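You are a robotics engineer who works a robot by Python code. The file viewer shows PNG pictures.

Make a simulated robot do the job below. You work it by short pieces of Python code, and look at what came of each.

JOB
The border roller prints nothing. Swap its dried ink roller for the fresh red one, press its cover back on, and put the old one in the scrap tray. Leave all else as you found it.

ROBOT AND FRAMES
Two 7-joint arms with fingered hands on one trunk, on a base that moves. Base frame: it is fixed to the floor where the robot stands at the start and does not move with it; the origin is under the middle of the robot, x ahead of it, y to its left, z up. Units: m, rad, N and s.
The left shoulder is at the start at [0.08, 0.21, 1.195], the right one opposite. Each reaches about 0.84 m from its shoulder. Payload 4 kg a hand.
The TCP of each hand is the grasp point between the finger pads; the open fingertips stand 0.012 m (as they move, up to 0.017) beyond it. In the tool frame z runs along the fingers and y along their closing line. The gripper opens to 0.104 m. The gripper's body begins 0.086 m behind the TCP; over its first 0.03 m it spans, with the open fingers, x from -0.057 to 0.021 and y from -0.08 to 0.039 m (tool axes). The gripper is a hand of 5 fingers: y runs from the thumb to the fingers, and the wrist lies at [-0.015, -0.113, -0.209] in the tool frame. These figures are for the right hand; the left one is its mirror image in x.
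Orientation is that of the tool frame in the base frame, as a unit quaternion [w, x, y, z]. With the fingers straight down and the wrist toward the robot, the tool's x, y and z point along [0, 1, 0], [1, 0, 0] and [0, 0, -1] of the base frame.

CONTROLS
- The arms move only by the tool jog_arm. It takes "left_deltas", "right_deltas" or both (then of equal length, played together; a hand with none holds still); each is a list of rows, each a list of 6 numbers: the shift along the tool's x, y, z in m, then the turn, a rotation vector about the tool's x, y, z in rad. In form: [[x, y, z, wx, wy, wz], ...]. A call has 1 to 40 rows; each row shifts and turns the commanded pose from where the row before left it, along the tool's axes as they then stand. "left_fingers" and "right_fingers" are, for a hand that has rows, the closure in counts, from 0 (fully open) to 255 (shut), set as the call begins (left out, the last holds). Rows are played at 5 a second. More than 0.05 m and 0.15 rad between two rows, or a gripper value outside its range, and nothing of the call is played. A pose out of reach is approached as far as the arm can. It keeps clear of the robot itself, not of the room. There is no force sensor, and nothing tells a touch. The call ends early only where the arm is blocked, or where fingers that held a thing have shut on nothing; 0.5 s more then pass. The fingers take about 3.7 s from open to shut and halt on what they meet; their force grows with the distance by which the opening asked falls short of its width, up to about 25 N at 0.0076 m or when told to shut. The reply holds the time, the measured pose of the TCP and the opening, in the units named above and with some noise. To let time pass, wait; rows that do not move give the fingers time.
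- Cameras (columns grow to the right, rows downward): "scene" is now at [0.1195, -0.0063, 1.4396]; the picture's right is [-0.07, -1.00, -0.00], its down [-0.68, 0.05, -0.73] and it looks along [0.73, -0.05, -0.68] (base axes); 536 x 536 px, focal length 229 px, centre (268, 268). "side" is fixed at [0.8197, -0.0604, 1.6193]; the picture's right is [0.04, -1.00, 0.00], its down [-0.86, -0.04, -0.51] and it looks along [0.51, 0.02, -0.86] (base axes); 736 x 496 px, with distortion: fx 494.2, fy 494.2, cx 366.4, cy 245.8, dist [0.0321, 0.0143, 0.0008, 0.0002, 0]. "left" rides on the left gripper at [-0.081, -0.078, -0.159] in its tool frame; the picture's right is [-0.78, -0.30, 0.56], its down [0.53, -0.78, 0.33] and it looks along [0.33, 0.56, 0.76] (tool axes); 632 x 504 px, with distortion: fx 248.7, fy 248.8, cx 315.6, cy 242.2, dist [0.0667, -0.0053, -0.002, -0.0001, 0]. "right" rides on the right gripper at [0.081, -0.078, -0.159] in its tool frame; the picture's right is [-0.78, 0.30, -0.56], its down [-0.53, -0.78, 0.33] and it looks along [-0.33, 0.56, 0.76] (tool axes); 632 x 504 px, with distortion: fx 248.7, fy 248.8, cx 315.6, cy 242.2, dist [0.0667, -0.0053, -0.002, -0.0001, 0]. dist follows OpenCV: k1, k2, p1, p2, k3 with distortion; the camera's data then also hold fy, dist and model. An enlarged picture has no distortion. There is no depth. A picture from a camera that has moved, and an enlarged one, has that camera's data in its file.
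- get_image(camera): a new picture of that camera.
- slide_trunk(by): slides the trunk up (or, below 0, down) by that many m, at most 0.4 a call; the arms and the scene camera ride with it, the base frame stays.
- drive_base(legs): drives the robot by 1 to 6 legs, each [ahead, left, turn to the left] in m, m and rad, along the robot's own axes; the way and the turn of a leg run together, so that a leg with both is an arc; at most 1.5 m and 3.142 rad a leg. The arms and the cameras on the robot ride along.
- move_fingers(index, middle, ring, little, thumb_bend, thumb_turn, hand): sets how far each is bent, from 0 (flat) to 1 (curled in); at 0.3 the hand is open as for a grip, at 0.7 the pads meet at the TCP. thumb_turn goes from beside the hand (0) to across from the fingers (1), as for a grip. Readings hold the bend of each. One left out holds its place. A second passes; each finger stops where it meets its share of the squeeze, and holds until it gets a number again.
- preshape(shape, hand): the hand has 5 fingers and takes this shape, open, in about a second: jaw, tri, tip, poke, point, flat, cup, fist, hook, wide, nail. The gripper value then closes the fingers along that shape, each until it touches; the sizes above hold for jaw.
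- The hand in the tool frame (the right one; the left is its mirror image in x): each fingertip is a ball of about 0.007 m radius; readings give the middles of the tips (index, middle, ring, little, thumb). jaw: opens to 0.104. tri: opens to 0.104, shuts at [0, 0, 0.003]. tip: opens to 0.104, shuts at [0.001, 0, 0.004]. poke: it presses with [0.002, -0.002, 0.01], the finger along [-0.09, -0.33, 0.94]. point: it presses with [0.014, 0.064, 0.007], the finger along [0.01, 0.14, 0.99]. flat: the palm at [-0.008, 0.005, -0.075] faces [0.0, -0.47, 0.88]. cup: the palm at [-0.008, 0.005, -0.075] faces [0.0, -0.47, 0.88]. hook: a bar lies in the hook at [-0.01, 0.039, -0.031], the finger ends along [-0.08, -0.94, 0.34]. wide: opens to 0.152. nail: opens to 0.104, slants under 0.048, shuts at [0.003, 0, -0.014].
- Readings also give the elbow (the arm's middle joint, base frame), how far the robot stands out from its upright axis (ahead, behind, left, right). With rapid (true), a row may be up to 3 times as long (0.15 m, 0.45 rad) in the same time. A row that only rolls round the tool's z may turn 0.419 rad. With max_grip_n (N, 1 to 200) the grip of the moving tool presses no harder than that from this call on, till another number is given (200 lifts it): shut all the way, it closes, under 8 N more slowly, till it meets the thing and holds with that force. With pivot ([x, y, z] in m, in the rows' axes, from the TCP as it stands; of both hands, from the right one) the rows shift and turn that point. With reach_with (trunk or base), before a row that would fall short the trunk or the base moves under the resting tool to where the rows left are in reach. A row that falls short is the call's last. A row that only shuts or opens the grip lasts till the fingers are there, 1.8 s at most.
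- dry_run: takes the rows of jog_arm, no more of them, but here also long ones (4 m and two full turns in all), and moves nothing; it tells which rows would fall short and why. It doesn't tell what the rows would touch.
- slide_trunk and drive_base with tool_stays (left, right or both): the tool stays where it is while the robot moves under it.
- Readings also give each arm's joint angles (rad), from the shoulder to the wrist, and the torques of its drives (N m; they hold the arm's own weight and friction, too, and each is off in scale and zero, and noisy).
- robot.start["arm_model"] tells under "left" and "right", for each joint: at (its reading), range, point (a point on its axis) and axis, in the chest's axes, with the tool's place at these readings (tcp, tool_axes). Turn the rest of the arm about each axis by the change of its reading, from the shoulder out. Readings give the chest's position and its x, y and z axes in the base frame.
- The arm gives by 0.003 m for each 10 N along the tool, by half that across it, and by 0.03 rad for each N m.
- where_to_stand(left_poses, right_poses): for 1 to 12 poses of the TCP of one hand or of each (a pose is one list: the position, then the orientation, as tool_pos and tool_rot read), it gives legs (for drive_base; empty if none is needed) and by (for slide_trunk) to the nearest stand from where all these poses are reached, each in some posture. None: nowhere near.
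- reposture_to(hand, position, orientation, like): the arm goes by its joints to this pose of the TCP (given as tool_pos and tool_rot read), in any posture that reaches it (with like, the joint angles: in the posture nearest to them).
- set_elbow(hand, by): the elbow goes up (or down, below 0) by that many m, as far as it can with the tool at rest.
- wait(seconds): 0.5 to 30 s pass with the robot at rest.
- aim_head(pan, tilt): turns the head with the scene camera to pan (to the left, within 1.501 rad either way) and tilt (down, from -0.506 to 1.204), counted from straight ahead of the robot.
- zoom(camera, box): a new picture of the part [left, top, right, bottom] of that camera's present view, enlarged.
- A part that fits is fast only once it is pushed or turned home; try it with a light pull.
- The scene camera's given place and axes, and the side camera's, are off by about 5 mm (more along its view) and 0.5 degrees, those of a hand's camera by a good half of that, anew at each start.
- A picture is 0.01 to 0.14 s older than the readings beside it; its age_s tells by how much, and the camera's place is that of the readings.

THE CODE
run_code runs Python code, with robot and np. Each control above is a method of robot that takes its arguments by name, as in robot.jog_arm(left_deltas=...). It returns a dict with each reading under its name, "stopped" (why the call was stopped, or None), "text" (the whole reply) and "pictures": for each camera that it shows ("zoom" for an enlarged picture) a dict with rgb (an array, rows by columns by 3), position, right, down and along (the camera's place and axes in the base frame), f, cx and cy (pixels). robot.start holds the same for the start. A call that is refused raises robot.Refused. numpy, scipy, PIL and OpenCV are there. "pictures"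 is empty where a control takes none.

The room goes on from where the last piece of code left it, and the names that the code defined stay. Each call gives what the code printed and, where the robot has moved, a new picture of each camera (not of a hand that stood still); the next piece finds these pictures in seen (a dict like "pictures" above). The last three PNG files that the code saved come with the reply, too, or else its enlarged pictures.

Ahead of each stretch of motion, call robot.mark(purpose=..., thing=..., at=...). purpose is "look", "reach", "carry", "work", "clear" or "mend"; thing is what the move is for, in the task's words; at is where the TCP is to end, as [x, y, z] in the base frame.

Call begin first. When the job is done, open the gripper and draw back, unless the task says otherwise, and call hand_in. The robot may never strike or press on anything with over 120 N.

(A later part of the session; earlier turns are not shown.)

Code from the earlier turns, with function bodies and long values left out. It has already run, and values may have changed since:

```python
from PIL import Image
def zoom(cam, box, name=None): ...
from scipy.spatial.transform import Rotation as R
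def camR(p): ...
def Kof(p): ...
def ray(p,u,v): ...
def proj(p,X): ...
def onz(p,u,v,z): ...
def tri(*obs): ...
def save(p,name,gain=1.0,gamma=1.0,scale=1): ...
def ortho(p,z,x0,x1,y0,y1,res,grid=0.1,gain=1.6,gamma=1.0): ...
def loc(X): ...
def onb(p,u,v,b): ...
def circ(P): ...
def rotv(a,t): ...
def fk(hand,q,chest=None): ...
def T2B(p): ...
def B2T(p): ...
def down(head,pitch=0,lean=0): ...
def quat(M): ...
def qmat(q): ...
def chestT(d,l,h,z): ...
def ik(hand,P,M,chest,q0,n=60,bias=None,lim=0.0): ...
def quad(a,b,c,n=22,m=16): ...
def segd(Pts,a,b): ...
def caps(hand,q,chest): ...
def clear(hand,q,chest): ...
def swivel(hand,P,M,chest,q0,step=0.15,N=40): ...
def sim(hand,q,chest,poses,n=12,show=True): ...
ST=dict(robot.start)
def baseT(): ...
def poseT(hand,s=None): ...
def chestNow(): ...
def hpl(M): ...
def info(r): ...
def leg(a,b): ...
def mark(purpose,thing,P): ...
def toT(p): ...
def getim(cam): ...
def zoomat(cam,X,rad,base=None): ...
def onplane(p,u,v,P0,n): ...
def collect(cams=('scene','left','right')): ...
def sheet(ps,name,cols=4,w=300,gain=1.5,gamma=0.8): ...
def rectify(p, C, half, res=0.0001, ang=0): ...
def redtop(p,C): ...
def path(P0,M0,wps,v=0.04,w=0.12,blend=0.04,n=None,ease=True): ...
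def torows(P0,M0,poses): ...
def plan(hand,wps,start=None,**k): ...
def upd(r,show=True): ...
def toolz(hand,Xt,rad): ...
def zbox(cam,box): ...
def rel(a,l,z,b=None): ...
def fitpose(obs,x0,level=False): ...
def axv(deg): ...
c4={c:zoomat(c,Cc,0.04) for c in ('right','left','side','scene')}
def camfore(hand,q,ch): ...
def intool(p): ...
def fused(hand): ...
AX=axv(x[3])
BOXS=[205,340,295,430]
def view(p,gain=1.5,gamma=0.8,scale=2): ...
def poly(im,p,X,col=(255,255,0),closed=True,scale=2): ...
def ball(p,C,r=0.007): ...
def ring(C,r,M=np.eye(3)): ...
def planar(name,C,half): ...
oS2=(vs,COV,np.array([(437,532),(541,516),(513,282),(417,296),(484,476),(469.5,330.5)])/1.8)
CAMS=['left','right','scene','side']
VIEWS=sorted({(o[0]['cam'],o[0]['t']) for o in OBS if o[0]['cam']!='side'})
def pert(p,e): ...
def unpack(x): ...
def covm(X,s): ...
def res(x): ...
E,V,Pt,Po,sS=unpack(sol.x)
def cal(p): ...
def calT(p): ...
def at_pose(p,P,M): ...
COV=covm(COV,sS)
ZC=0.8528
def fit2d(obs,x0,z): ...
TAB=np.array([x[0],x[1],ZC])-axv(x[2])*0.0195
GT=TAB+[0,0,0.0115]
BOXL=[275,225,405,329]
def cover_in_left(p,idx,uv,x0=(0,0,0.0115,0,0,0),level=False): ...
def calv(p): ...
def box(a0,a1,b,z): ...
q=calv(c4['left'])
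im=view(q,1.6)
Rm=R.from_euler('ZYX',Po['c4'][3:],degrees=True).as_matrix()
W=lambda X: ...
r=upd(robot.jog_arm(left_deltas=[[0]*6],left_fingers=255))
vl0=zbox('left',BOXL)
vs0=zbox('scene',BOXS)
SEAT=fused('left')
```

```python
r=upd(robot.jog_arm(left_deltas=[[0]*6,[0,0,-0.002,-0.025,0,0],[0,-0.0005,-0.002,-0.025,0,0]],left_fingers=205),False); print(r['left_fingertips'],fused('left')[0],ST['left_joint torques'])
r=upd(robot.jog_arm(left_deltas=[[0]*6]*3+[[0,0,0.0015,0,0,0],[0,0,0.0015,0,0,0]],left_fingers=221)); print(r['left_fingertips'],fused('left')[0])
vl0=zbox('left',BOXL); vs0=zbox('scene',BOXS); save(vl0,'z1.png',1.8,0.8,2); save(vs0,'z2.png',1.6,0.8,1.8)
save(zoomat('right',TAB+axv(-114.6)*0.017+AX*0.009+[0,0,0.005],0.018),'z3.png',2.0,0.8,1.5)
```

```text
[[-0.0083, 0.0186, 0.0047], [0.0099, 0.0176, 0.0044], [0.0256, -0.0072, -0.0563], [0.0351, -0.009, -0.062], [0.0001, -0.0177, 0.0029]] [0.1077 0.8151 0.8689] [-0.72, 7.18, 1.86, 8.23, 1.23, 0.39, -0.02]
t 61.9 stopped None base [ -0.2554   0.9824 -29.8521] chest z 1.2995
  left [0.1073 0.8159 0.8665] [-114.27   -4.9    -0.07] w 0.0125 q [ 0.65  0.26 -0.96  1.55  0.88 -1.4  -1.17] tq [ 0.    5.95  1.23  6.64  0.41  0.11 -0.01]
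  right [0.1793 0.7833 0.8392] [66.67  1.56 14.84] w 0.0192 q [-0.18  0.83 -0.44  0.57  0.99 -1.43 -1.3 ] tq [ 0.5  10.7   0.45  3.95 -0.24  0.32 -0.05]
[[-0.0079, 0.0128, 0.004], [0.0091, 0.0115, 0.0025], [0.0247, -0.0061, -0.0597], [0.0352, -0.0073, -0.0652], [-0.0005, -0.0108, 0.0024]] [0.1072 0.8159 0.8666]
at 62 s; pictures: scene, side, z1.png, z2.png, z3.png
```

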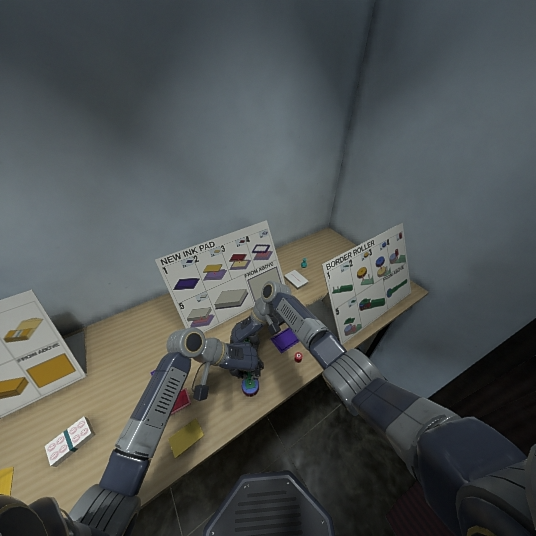

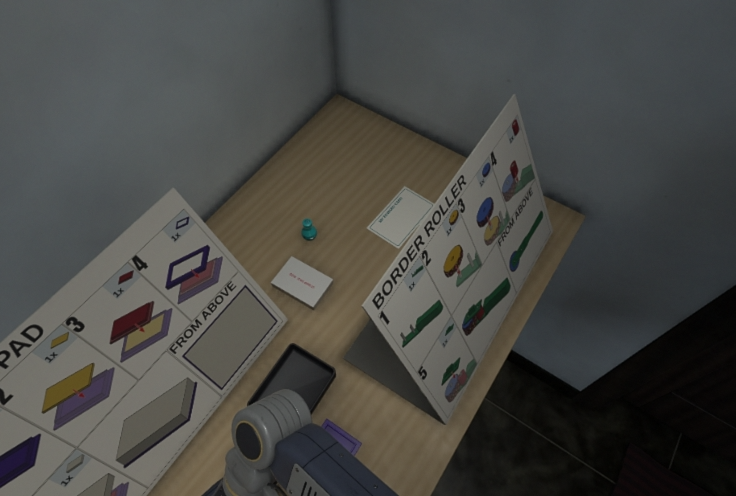

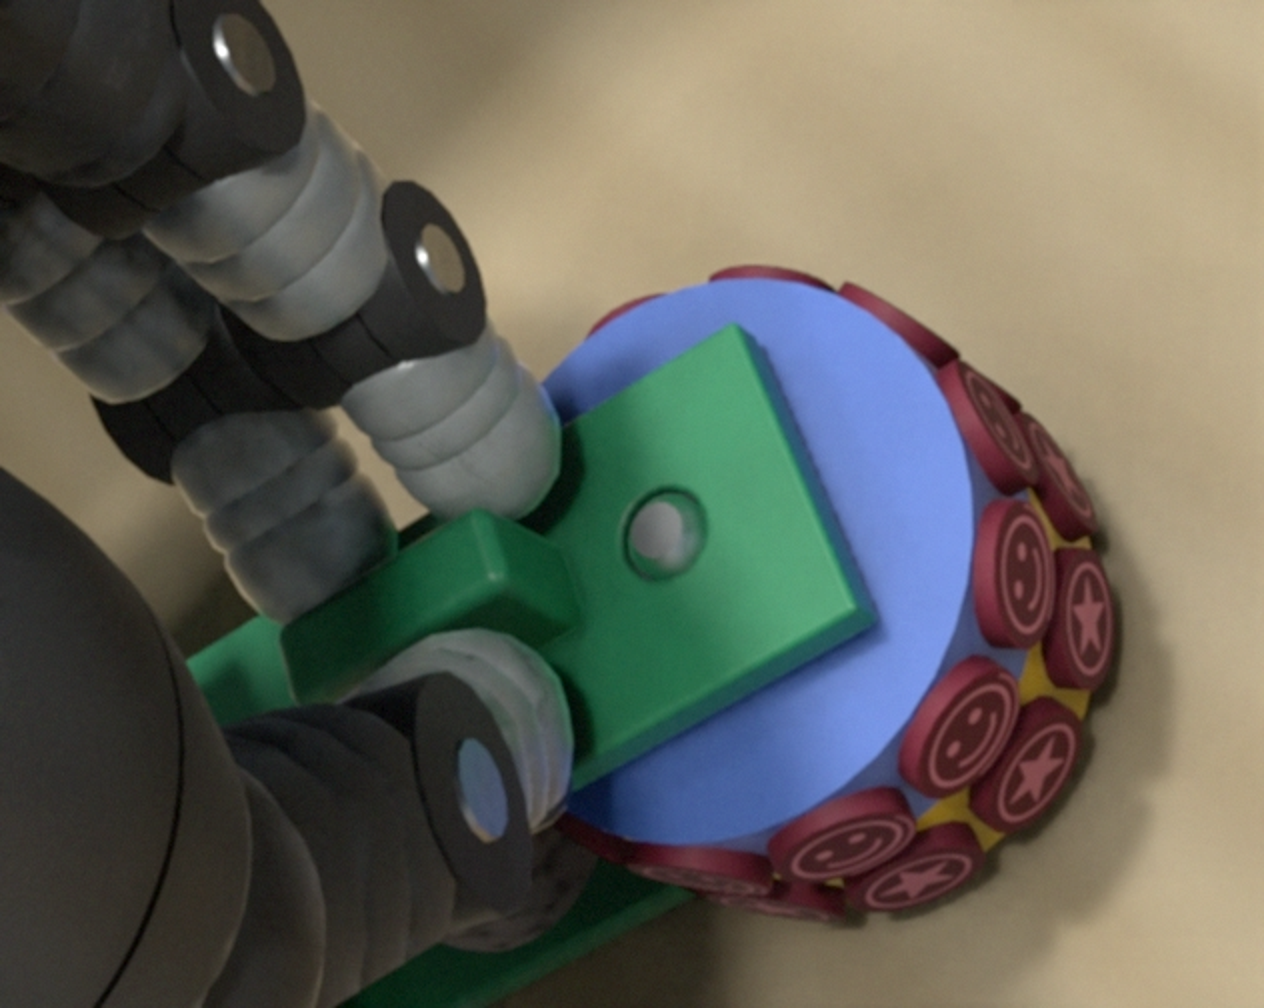

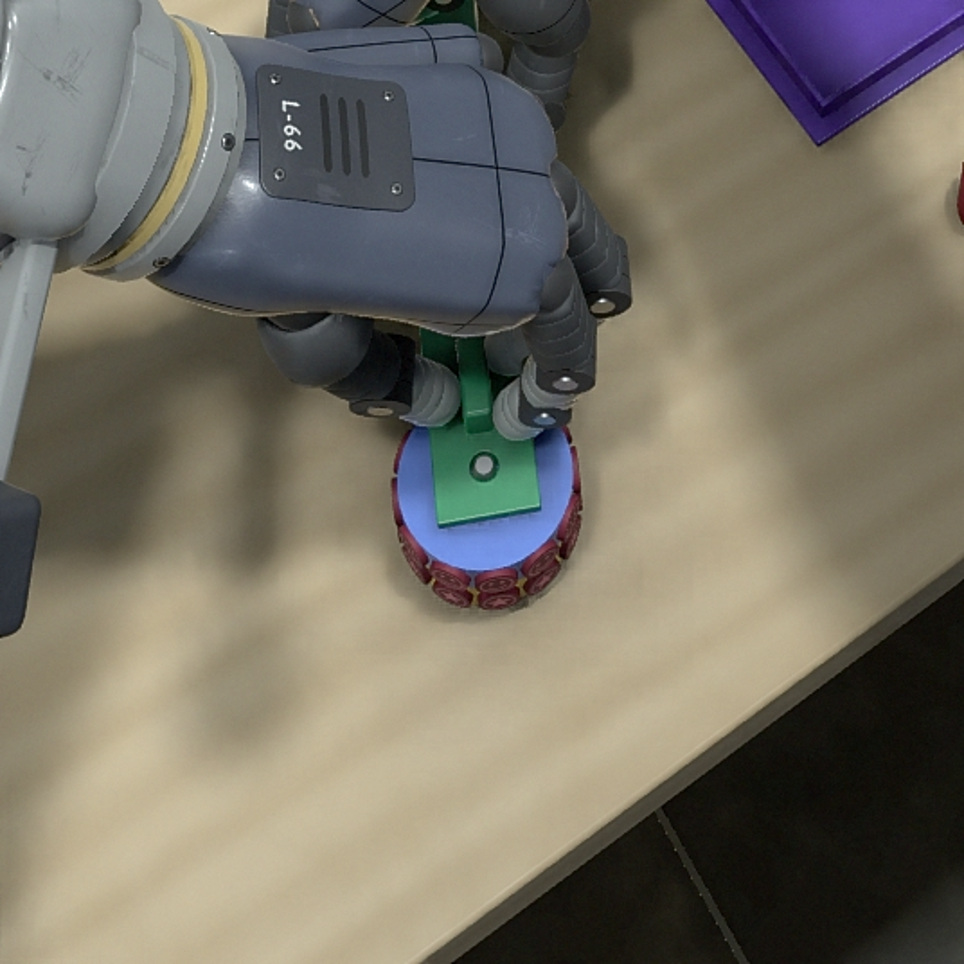

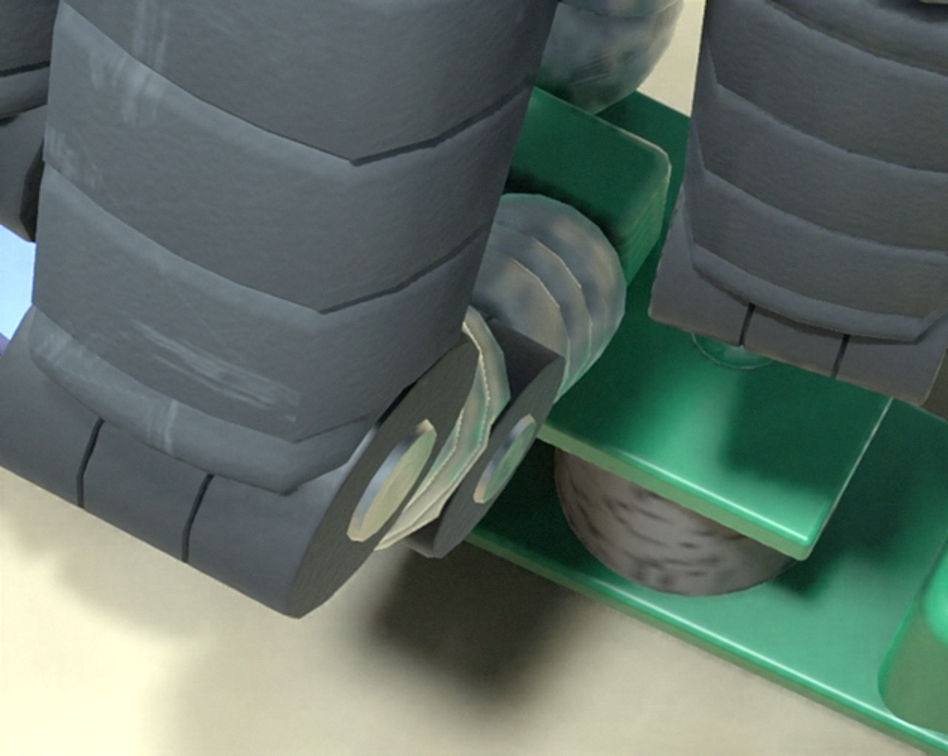

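```python
mark('work','cover',GT+[0,0,0.002])
r=upd(robot.jog_arm(left_deltas=[[0,0,-0.0003,0,0,0],[0]*6,[0]*6],left_fingers=255)); print(r['left_fingertips'],r['left_bend'])
vl0=zbox('left',BOXL); vs0=zbox('scene',BOXS); save(vl0,'z1.png',1.8,0.8,2); save(vs0,'z2.png',1.6,0.8,1.8)
SEAT=fused('left'); print(SEAT[0])
```

```text
t 62.9 stopped None base [ -0.2554   0.9824 -29.8521] chest z 1.2994
  left [0.1071 0.8158 0.8661] [-114.53   -4.89   -0.06] w 0.0072 q [ 0.65  0.26 -0.96  1.55  0.88 -1.4  -1.17] tq [ 0.13  6.24  1.42  7.49  0.95  0.53 -0.08]
  right [0.1794 0.7834 0.8392] [66.67  1.56 14.84] w 0.0192 q [-0.18  0.83 -0.44  0.57  0.99 -1.43 -1.3 ] tq [ 0.26 10.69  0.26  3.92 -0.15  0.28 -0.1 ]
[[-0.0075, 0.0096, 0.0032], [0.0108, 0.0091, 0.0031], [0.0244, -0.0048, -0.0644], [0.0377, -0.0048, -0.069], [0.0006, -0.0067, 0.0006]] [0.69, 0.68, 1.0, 1.0, 0.68, 1.0]
[0.1066 0.8154 0.8668]
at 63 s; pictures: scene, left, side, z1.png, z2.png
```

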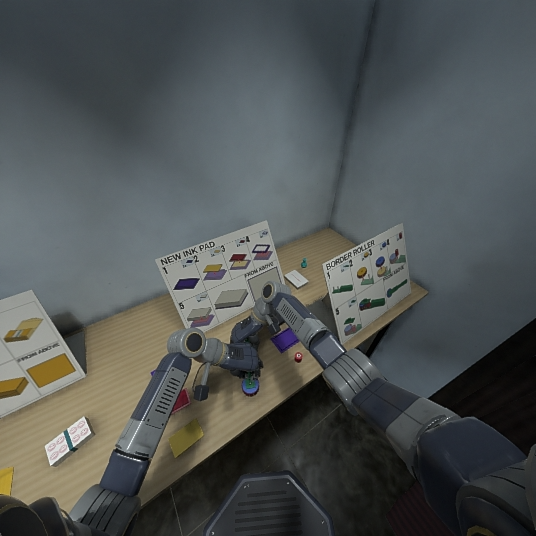

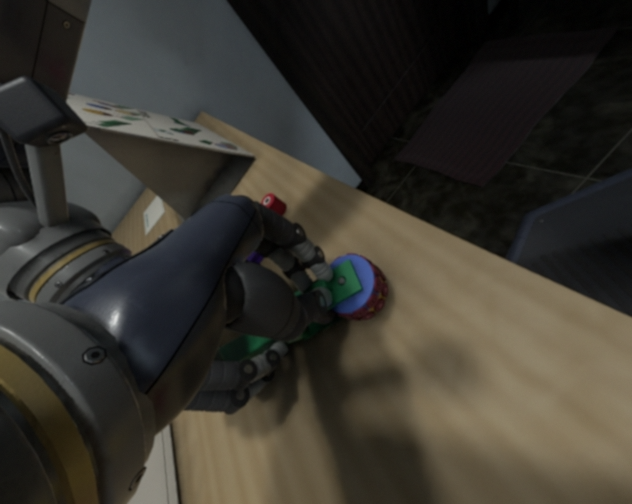

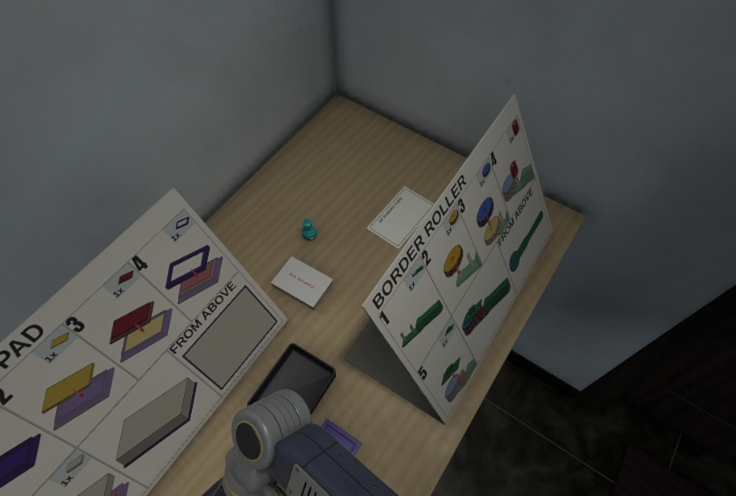

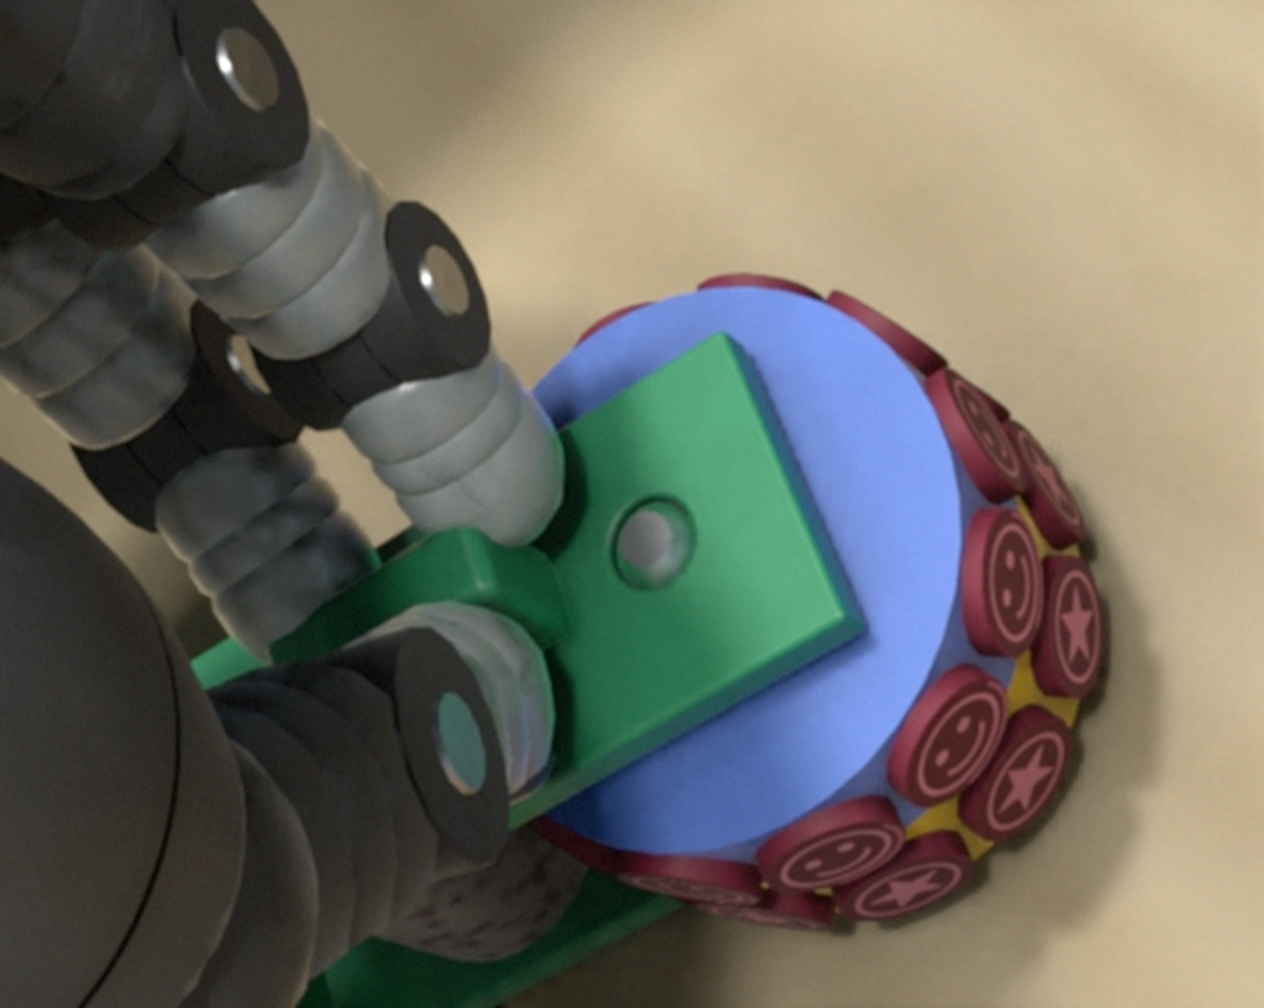

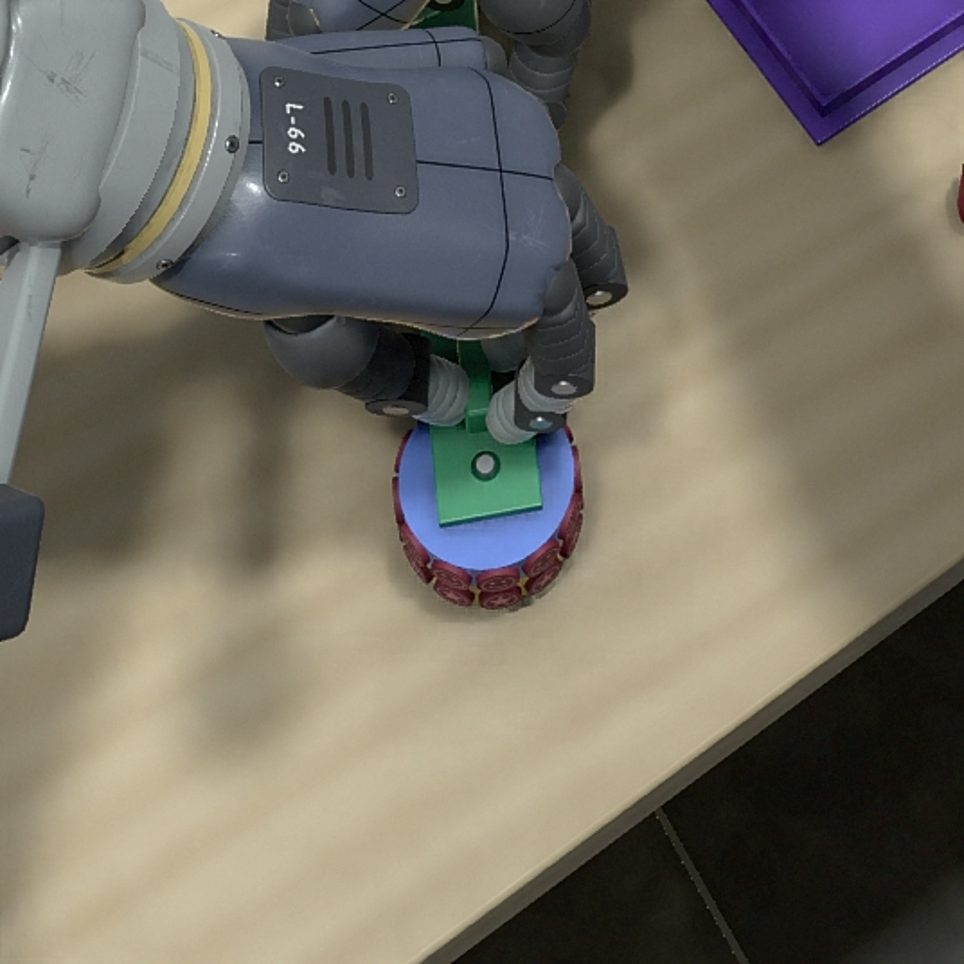

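```python
PL,ML=fused('left')
oL3=(at_pose(vl0,PL,ML),COV[[0,1,4]],np.array([(845,616),(723,331),(652,542)])/2)
oS3=(cal(vs0),COV[[0,1,4]],np.array([(439,522),(542,505),(485.5,465.5)])/1.8)
print('left only',fit2d([oL3],[0.125,0.805,-24],ZC),fitpose([oL3],[0.125,0.805,ZC,-24],level=True))
print('scene only',fit2d([oS3],[0.125,0.805,-24],ZC),' earlier scene',fit2d([(cal(oS2[0]),oS2[1],oS2[2])],[0.125,0.805,-24],ZC))
x,e=fit2d([oL3],[0.125,0.805,-24],ZC); Rz=rotv([0,0,1],np.radians(x[2])); tc=np.array([x[0],x[1],ZC])-axv(x[2])*0.0195
for i in (0,1,4): print(Rz.T@(PL+ML@np.array(ST['left_fingertips'][i])-tc)*1000)
vs1=zbox('scene',[232,362,268,398]); save(vs1,'z1.png',1.8,0.8,1.8)
vr1=zoomat('right',TAB+AX*0.009+[0,0,0.008],0.025); im=view(vr1,2.2); PR,MR=fused('right'); q=at_pose(vr1,PR,MR); W=lambda X:X@Rz.T+[x[0],x[1],ZC]
poly(im,q,W(COV[:4])); poly(im,q,W(box(-0.0305,-0.0085,0.004,0.012)))
for i in (1,4): poly(im,q,ball(q,PL+ML@np.array(ST['left_fingertips'][i])),(0,255,255))
Image.fromarray(im).save('z2.png')
```

```text
left only (array([  0.1266,   0.8034, -24.1751]), np.float64(0.5927033163775771)) (array([  0.1266,   0.8028,   0.852 , -24.2006]), np.float64(0.5349688055002982))
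scene only (array([  0.1264,   0.8033, -24.8521]), np.float64(0.16259935921501142))  earlier scene (array([  0.1253,   0.8046, -24.6416]), np.float64(0.5510124517424849))
[-11.1999  -7.0109  11.6534]
[ 7.1026 -6.6038 11.6852]
[-3.0088  9.4083 12.8257]
at 63 s; pictures: z1.png, z2.png
```

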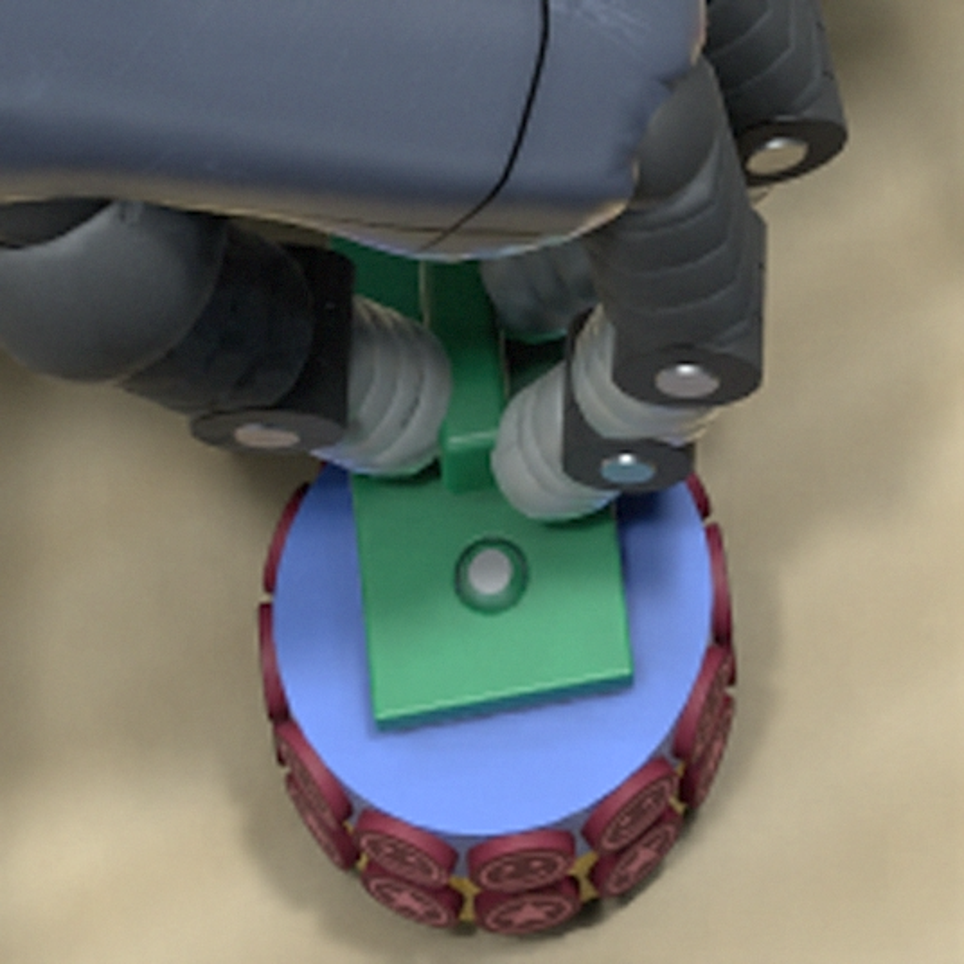

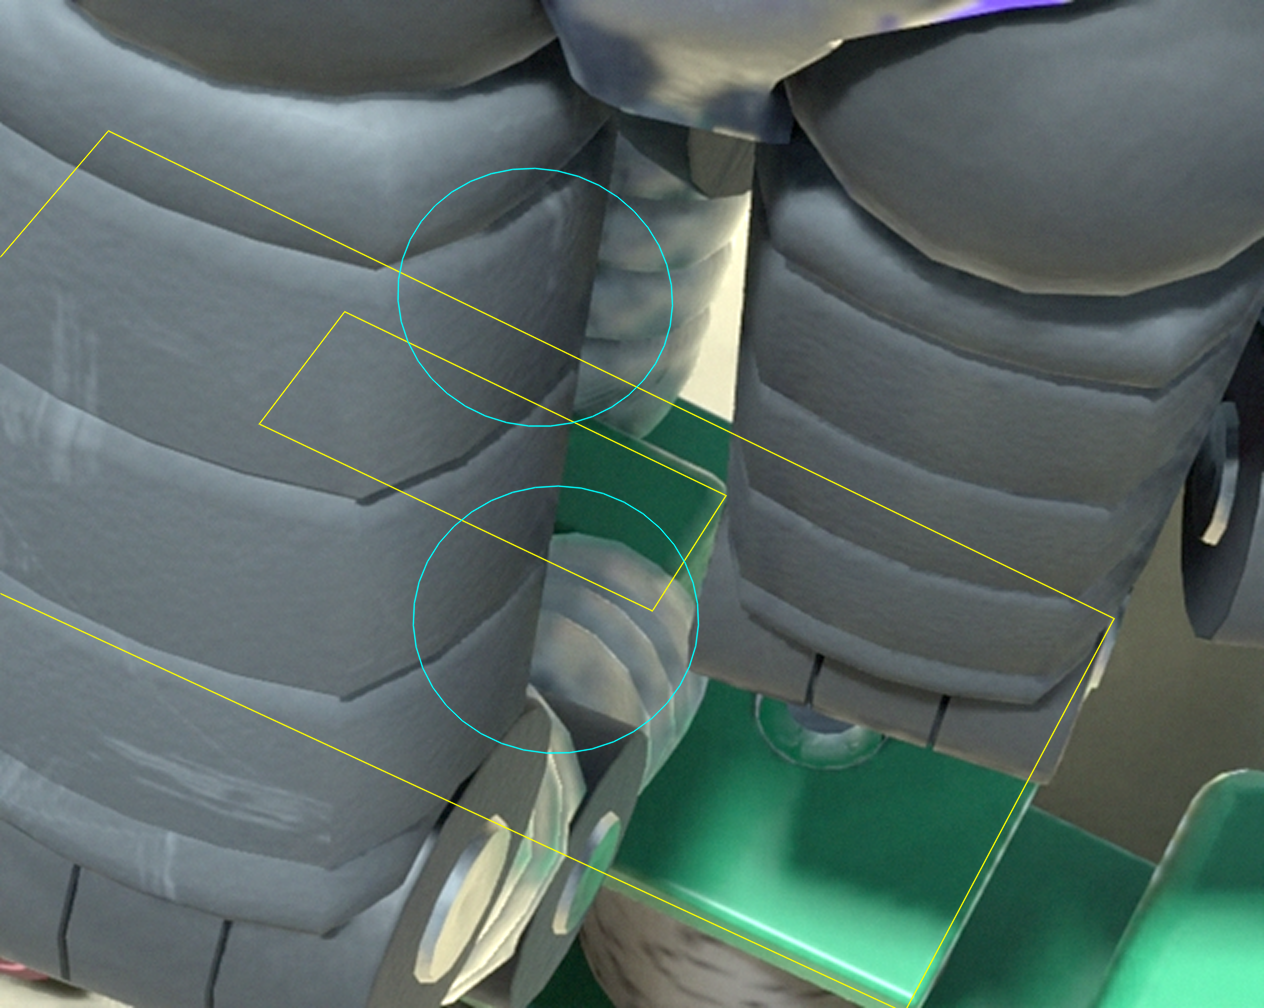

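```python
def wrow(hand,d,n=1):
    M=poseT(hand)[1]; return [[float(v) for v in M.T@np.array(d,float)/n]+[0,0,0]]*n
mark('work','cover',GT+[0,0,0.03])
r=upd(robot.jog_arm(left_deltas=wrow('left',[0,0,0.007],5))); print(r['left_fingertips'],r['right_fingertips'])
vl1=zbox('left',BOXL); vs1=zbox('scene',BOXS); save(vl1,'z1.png',1.8,0.8,2); save(vs1,'z2.png',1.6,0.8,1.8)
```

```text
t 64.2 stopped None base [ -0.2554   0.9824 -29.8521] chest z 1.2995
  left [0.1093 0.8142 0.8748] [-114.27   -4.9    -0.07] w 0.0068 q [ 0.65  0.27 -0.95  1.57  0.89 -1.42 -1.15] tq [-0.44  6.33  1.2   8.17  1.08  0.47  0.02]
  right [0.1802 0.7831 0.84  ] [66.69  1.71 14.76] w 0.0194 q [-0.18  0.83 -0.44  0.57  0.99 -1.43 -1.3 ] tq [-0.06  9.77 -0.36  3.7  -0.07  0.   -0.01]
[[-0.0075, 0.0096, 0.0032], [0.0105, 0.01, 0.0034], [0.0249, -0.0036, -0.0648], [0.0374, -0.0054, -0.0697], [0.0006, -0.0067, 0.0006]] [[0.0079, 0.0164, 0.0038], [-0.0099, 0.0155, 0.0034], [-0.0249, -0.004, -0.065], [-0.0362, -0.0057, -0.0707], [-0.0022, -0.0189, 0.0018]]
at 64 s; pictures: scene, left, side, z1.png, z2.png
```

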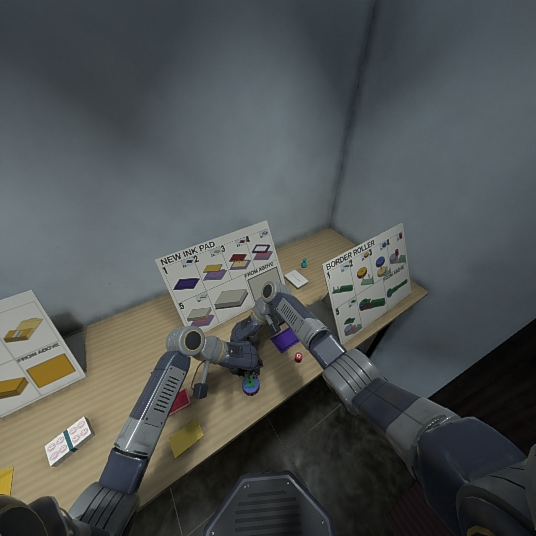

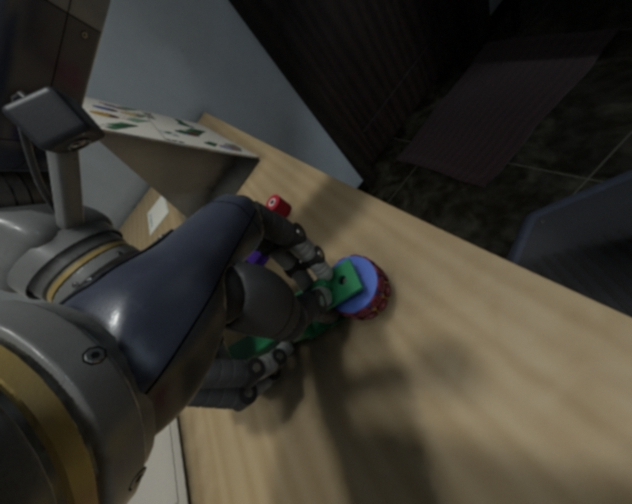

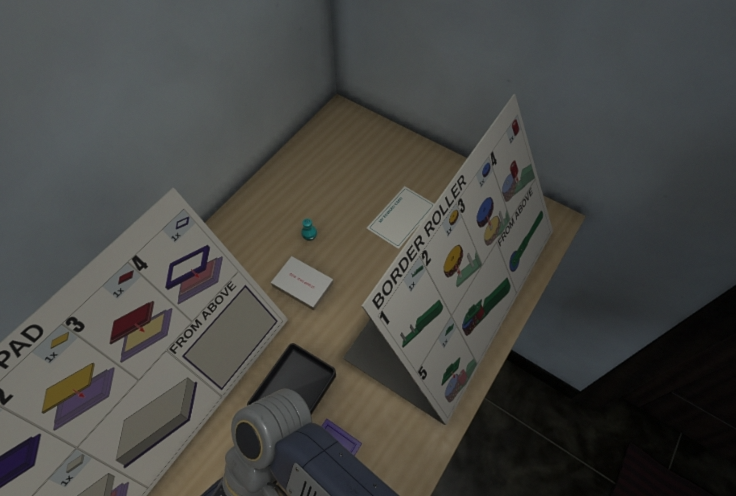

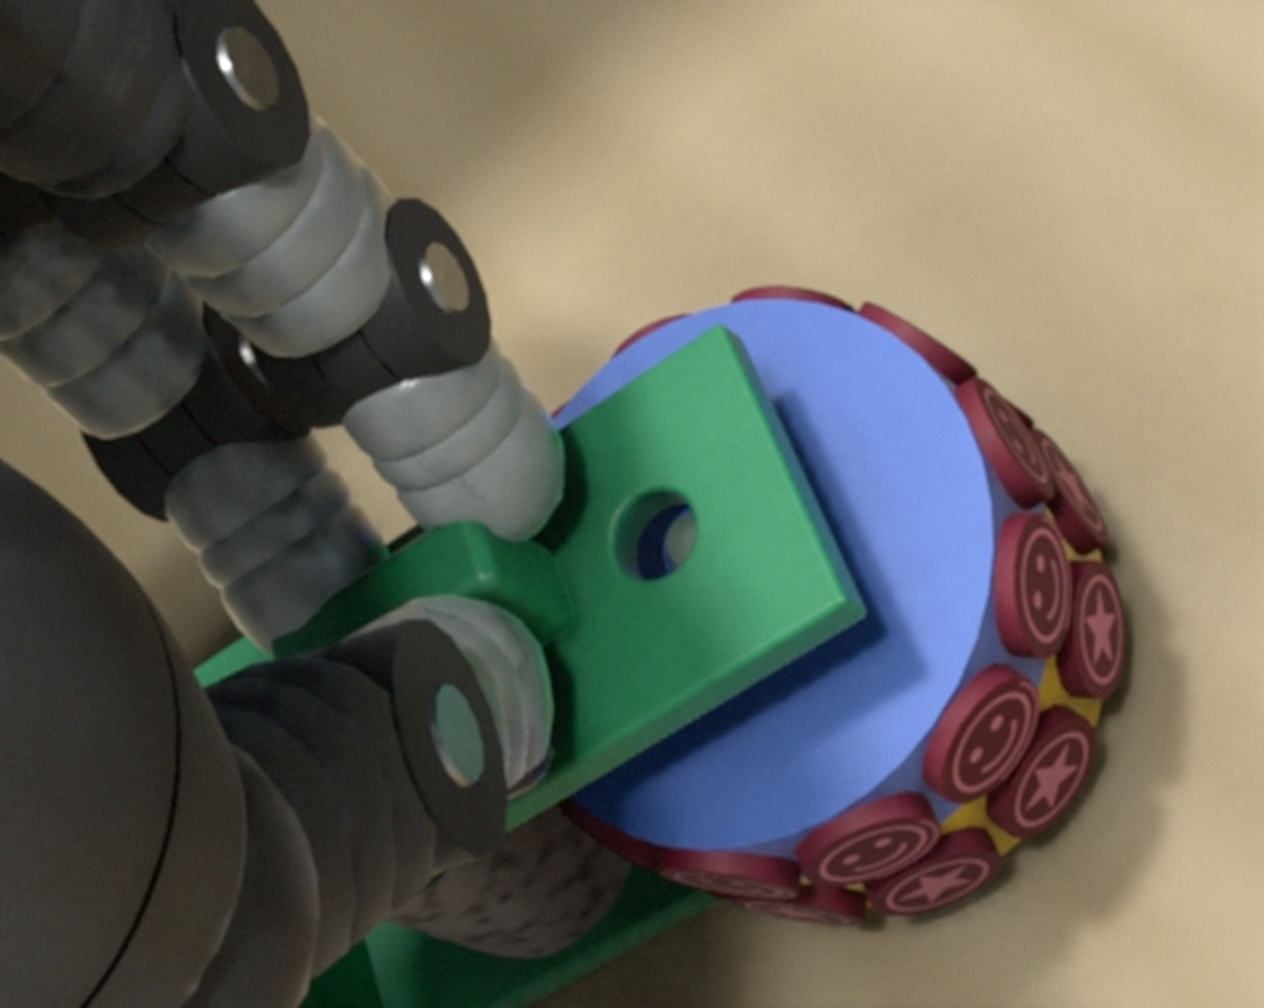

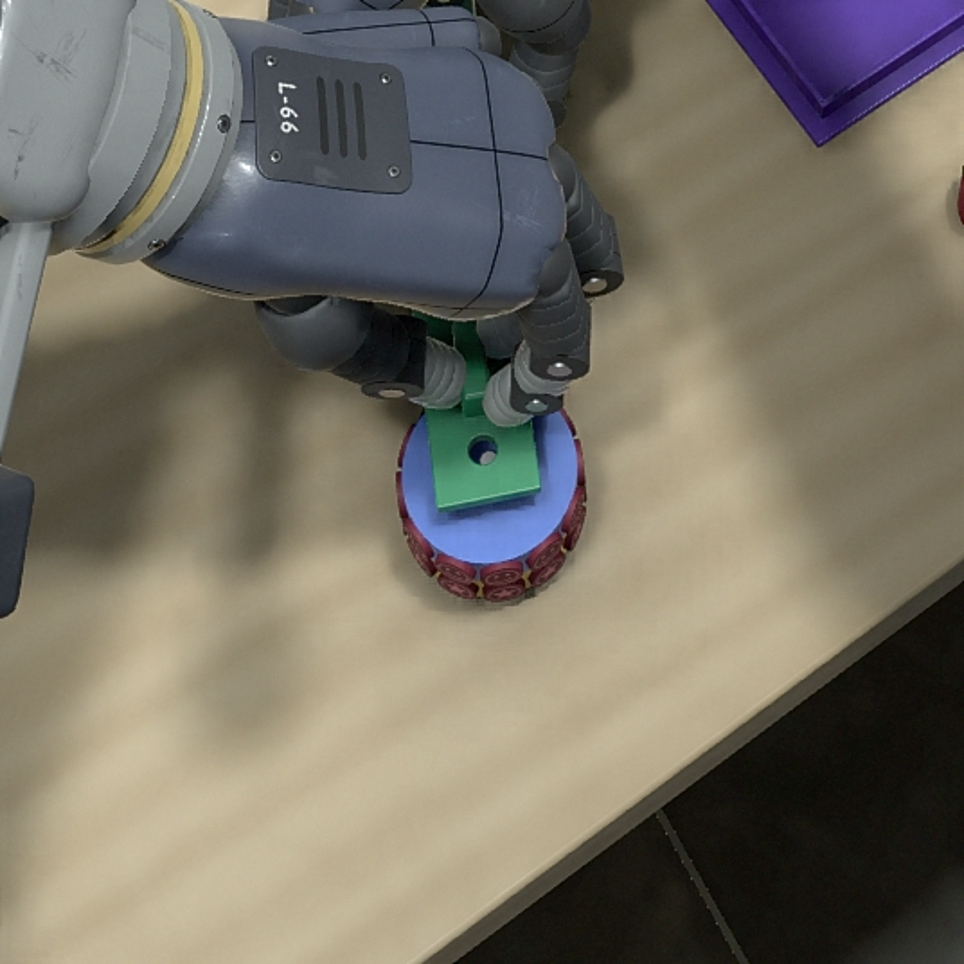

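```python
PL,ML=fused('left'); MLC=ML.copy()
WAITL=np.array([0.215,0.917,0.89])
rl=plan('left',[(PL+[0,0,0.022],ML),(PL+axv(65)*0.10+[0,0,0.025],ML),(WAITL,ML)],start=(PL,ML),v=0.022)
rr=wrow('right',[0,0,0.0035],3)+[[0]*6]*(len(rl)-3)
mark('carry','cover',WAITL)
r=upd(robot.jog_arm(left_deltas=rl,right_deltas=rr)); print(r['left_fingertips'],r['right_fingertips'])
vl2=zbox('left',BOXL); PBw=np.array([0.128,0.802,0.848])
vlb=zoomat('left',PBw-AX*0.012,0.045); save(np.hstack([vl2['rgb'],vlb['rgb']]),'z1.png',1.8,0.8)
vrb=zoomat('right',PBw-AX*0.015,0.035); save(vrb,'z2.png',1.5,0.8,2)
```

```text
t 67.5 stopped None base [ -0.2554   0.9824 -29.8521] chest z 1.3012
  left [0.214  0.917  0.8875] [-114.27   -4.86   -0.18] w 0.0073 q [ 0.84  0.45 -0.82  1.41  1.06 -1.63 -1.41] tq [-0.12 10.05  2.13  7.88  1.18  0.13  0.  ]
  right [0.1794 0.7825 0.8399] [66.86  1.87 14.95] w 0.0182 q [-0.18  0.83 -0.44  0.58  0.99 -1.44 -1.3 ] tq [ 0.05 12.46  1.43  5.29  0.67 -0.23  0.11]
[[-0.0084, 0.0094, 0.003], [0.0102, 0.009, 0.0033], [0.0249, -0.0036, -0.0648], [0.0374, -0.0054, -0.0697], [0.0016, -0.0074, 0.0016]] [[0.0084, 0.0145, 0.0044], [-0.0099, 0.0155, 0.0034], [-0.0249, -0.004, -0.065], [-0.0362, -0.0057, -0.0707], [-0.001, -0.0195, 0.003]]
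at 68 s; pictures: scene, left, side, z1.png, z2.png
```

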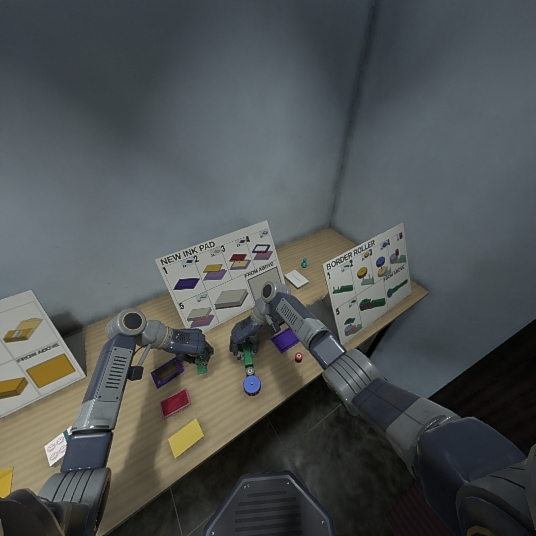

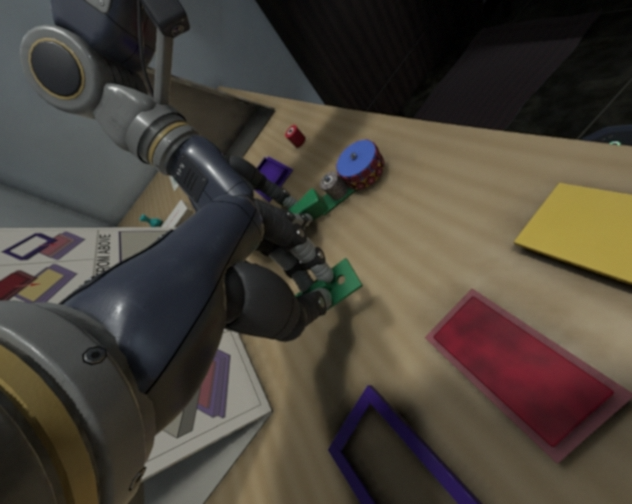

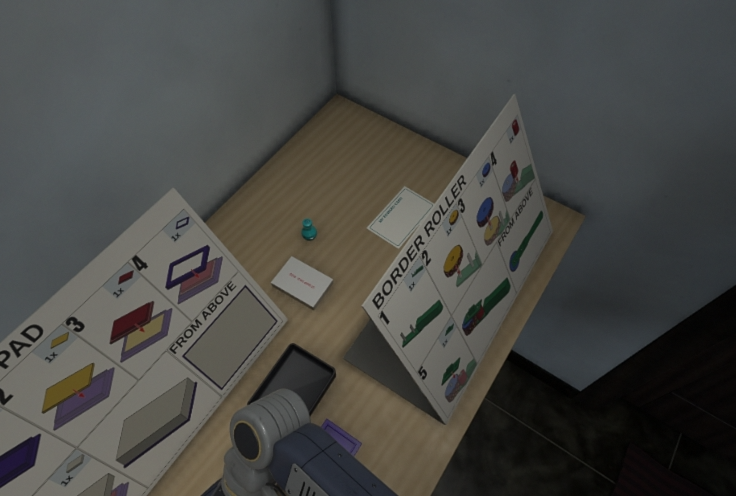

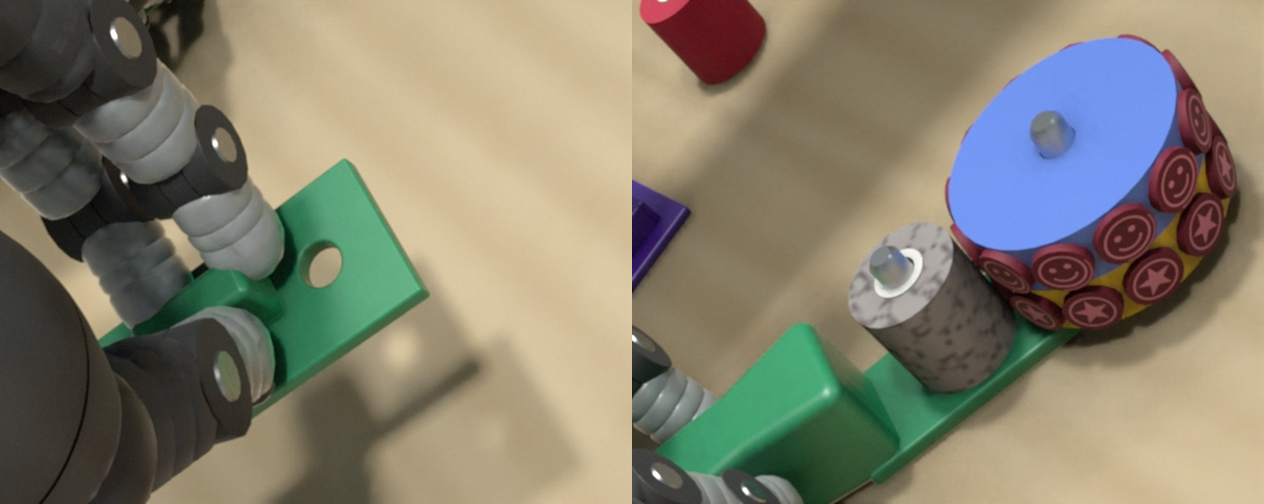

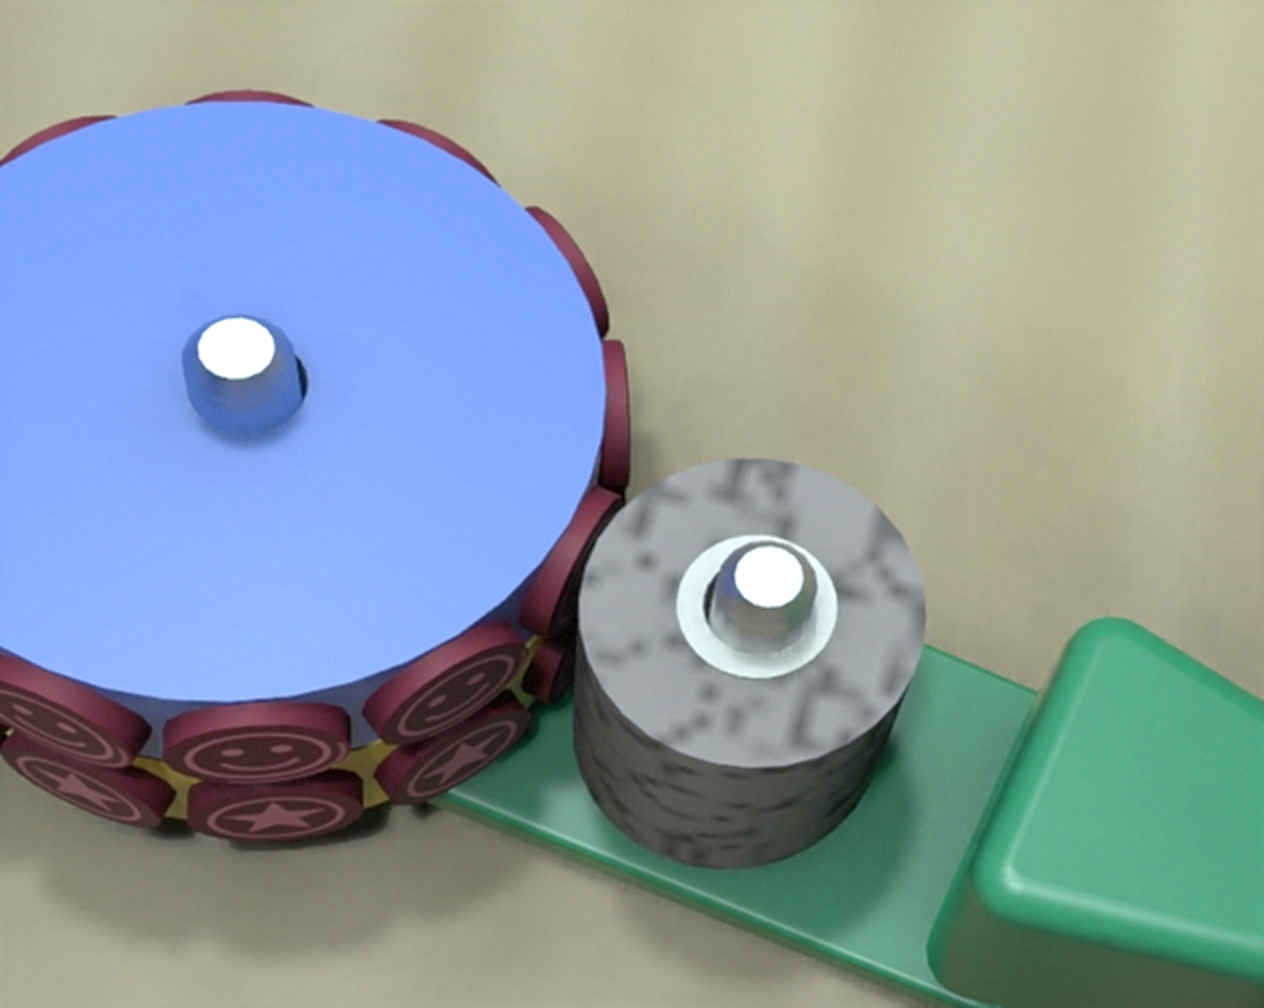

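```python
save(vl2,'z1.png',1.8,0.8,2)
PL,ML=fused('left')
a_=zoomat('right',PL-[0,0,0.01],0.04); b_=zoomat('scene',PL-[0,0,0.01],0.04)
if a_ is not None: save(a_,'z2.png',1.8,0.8,2)
save(b_,'z3.png',1.6,0.8,2)
```

```text
at 68 s; pictures: z1.png, z2.png, z3.png
```

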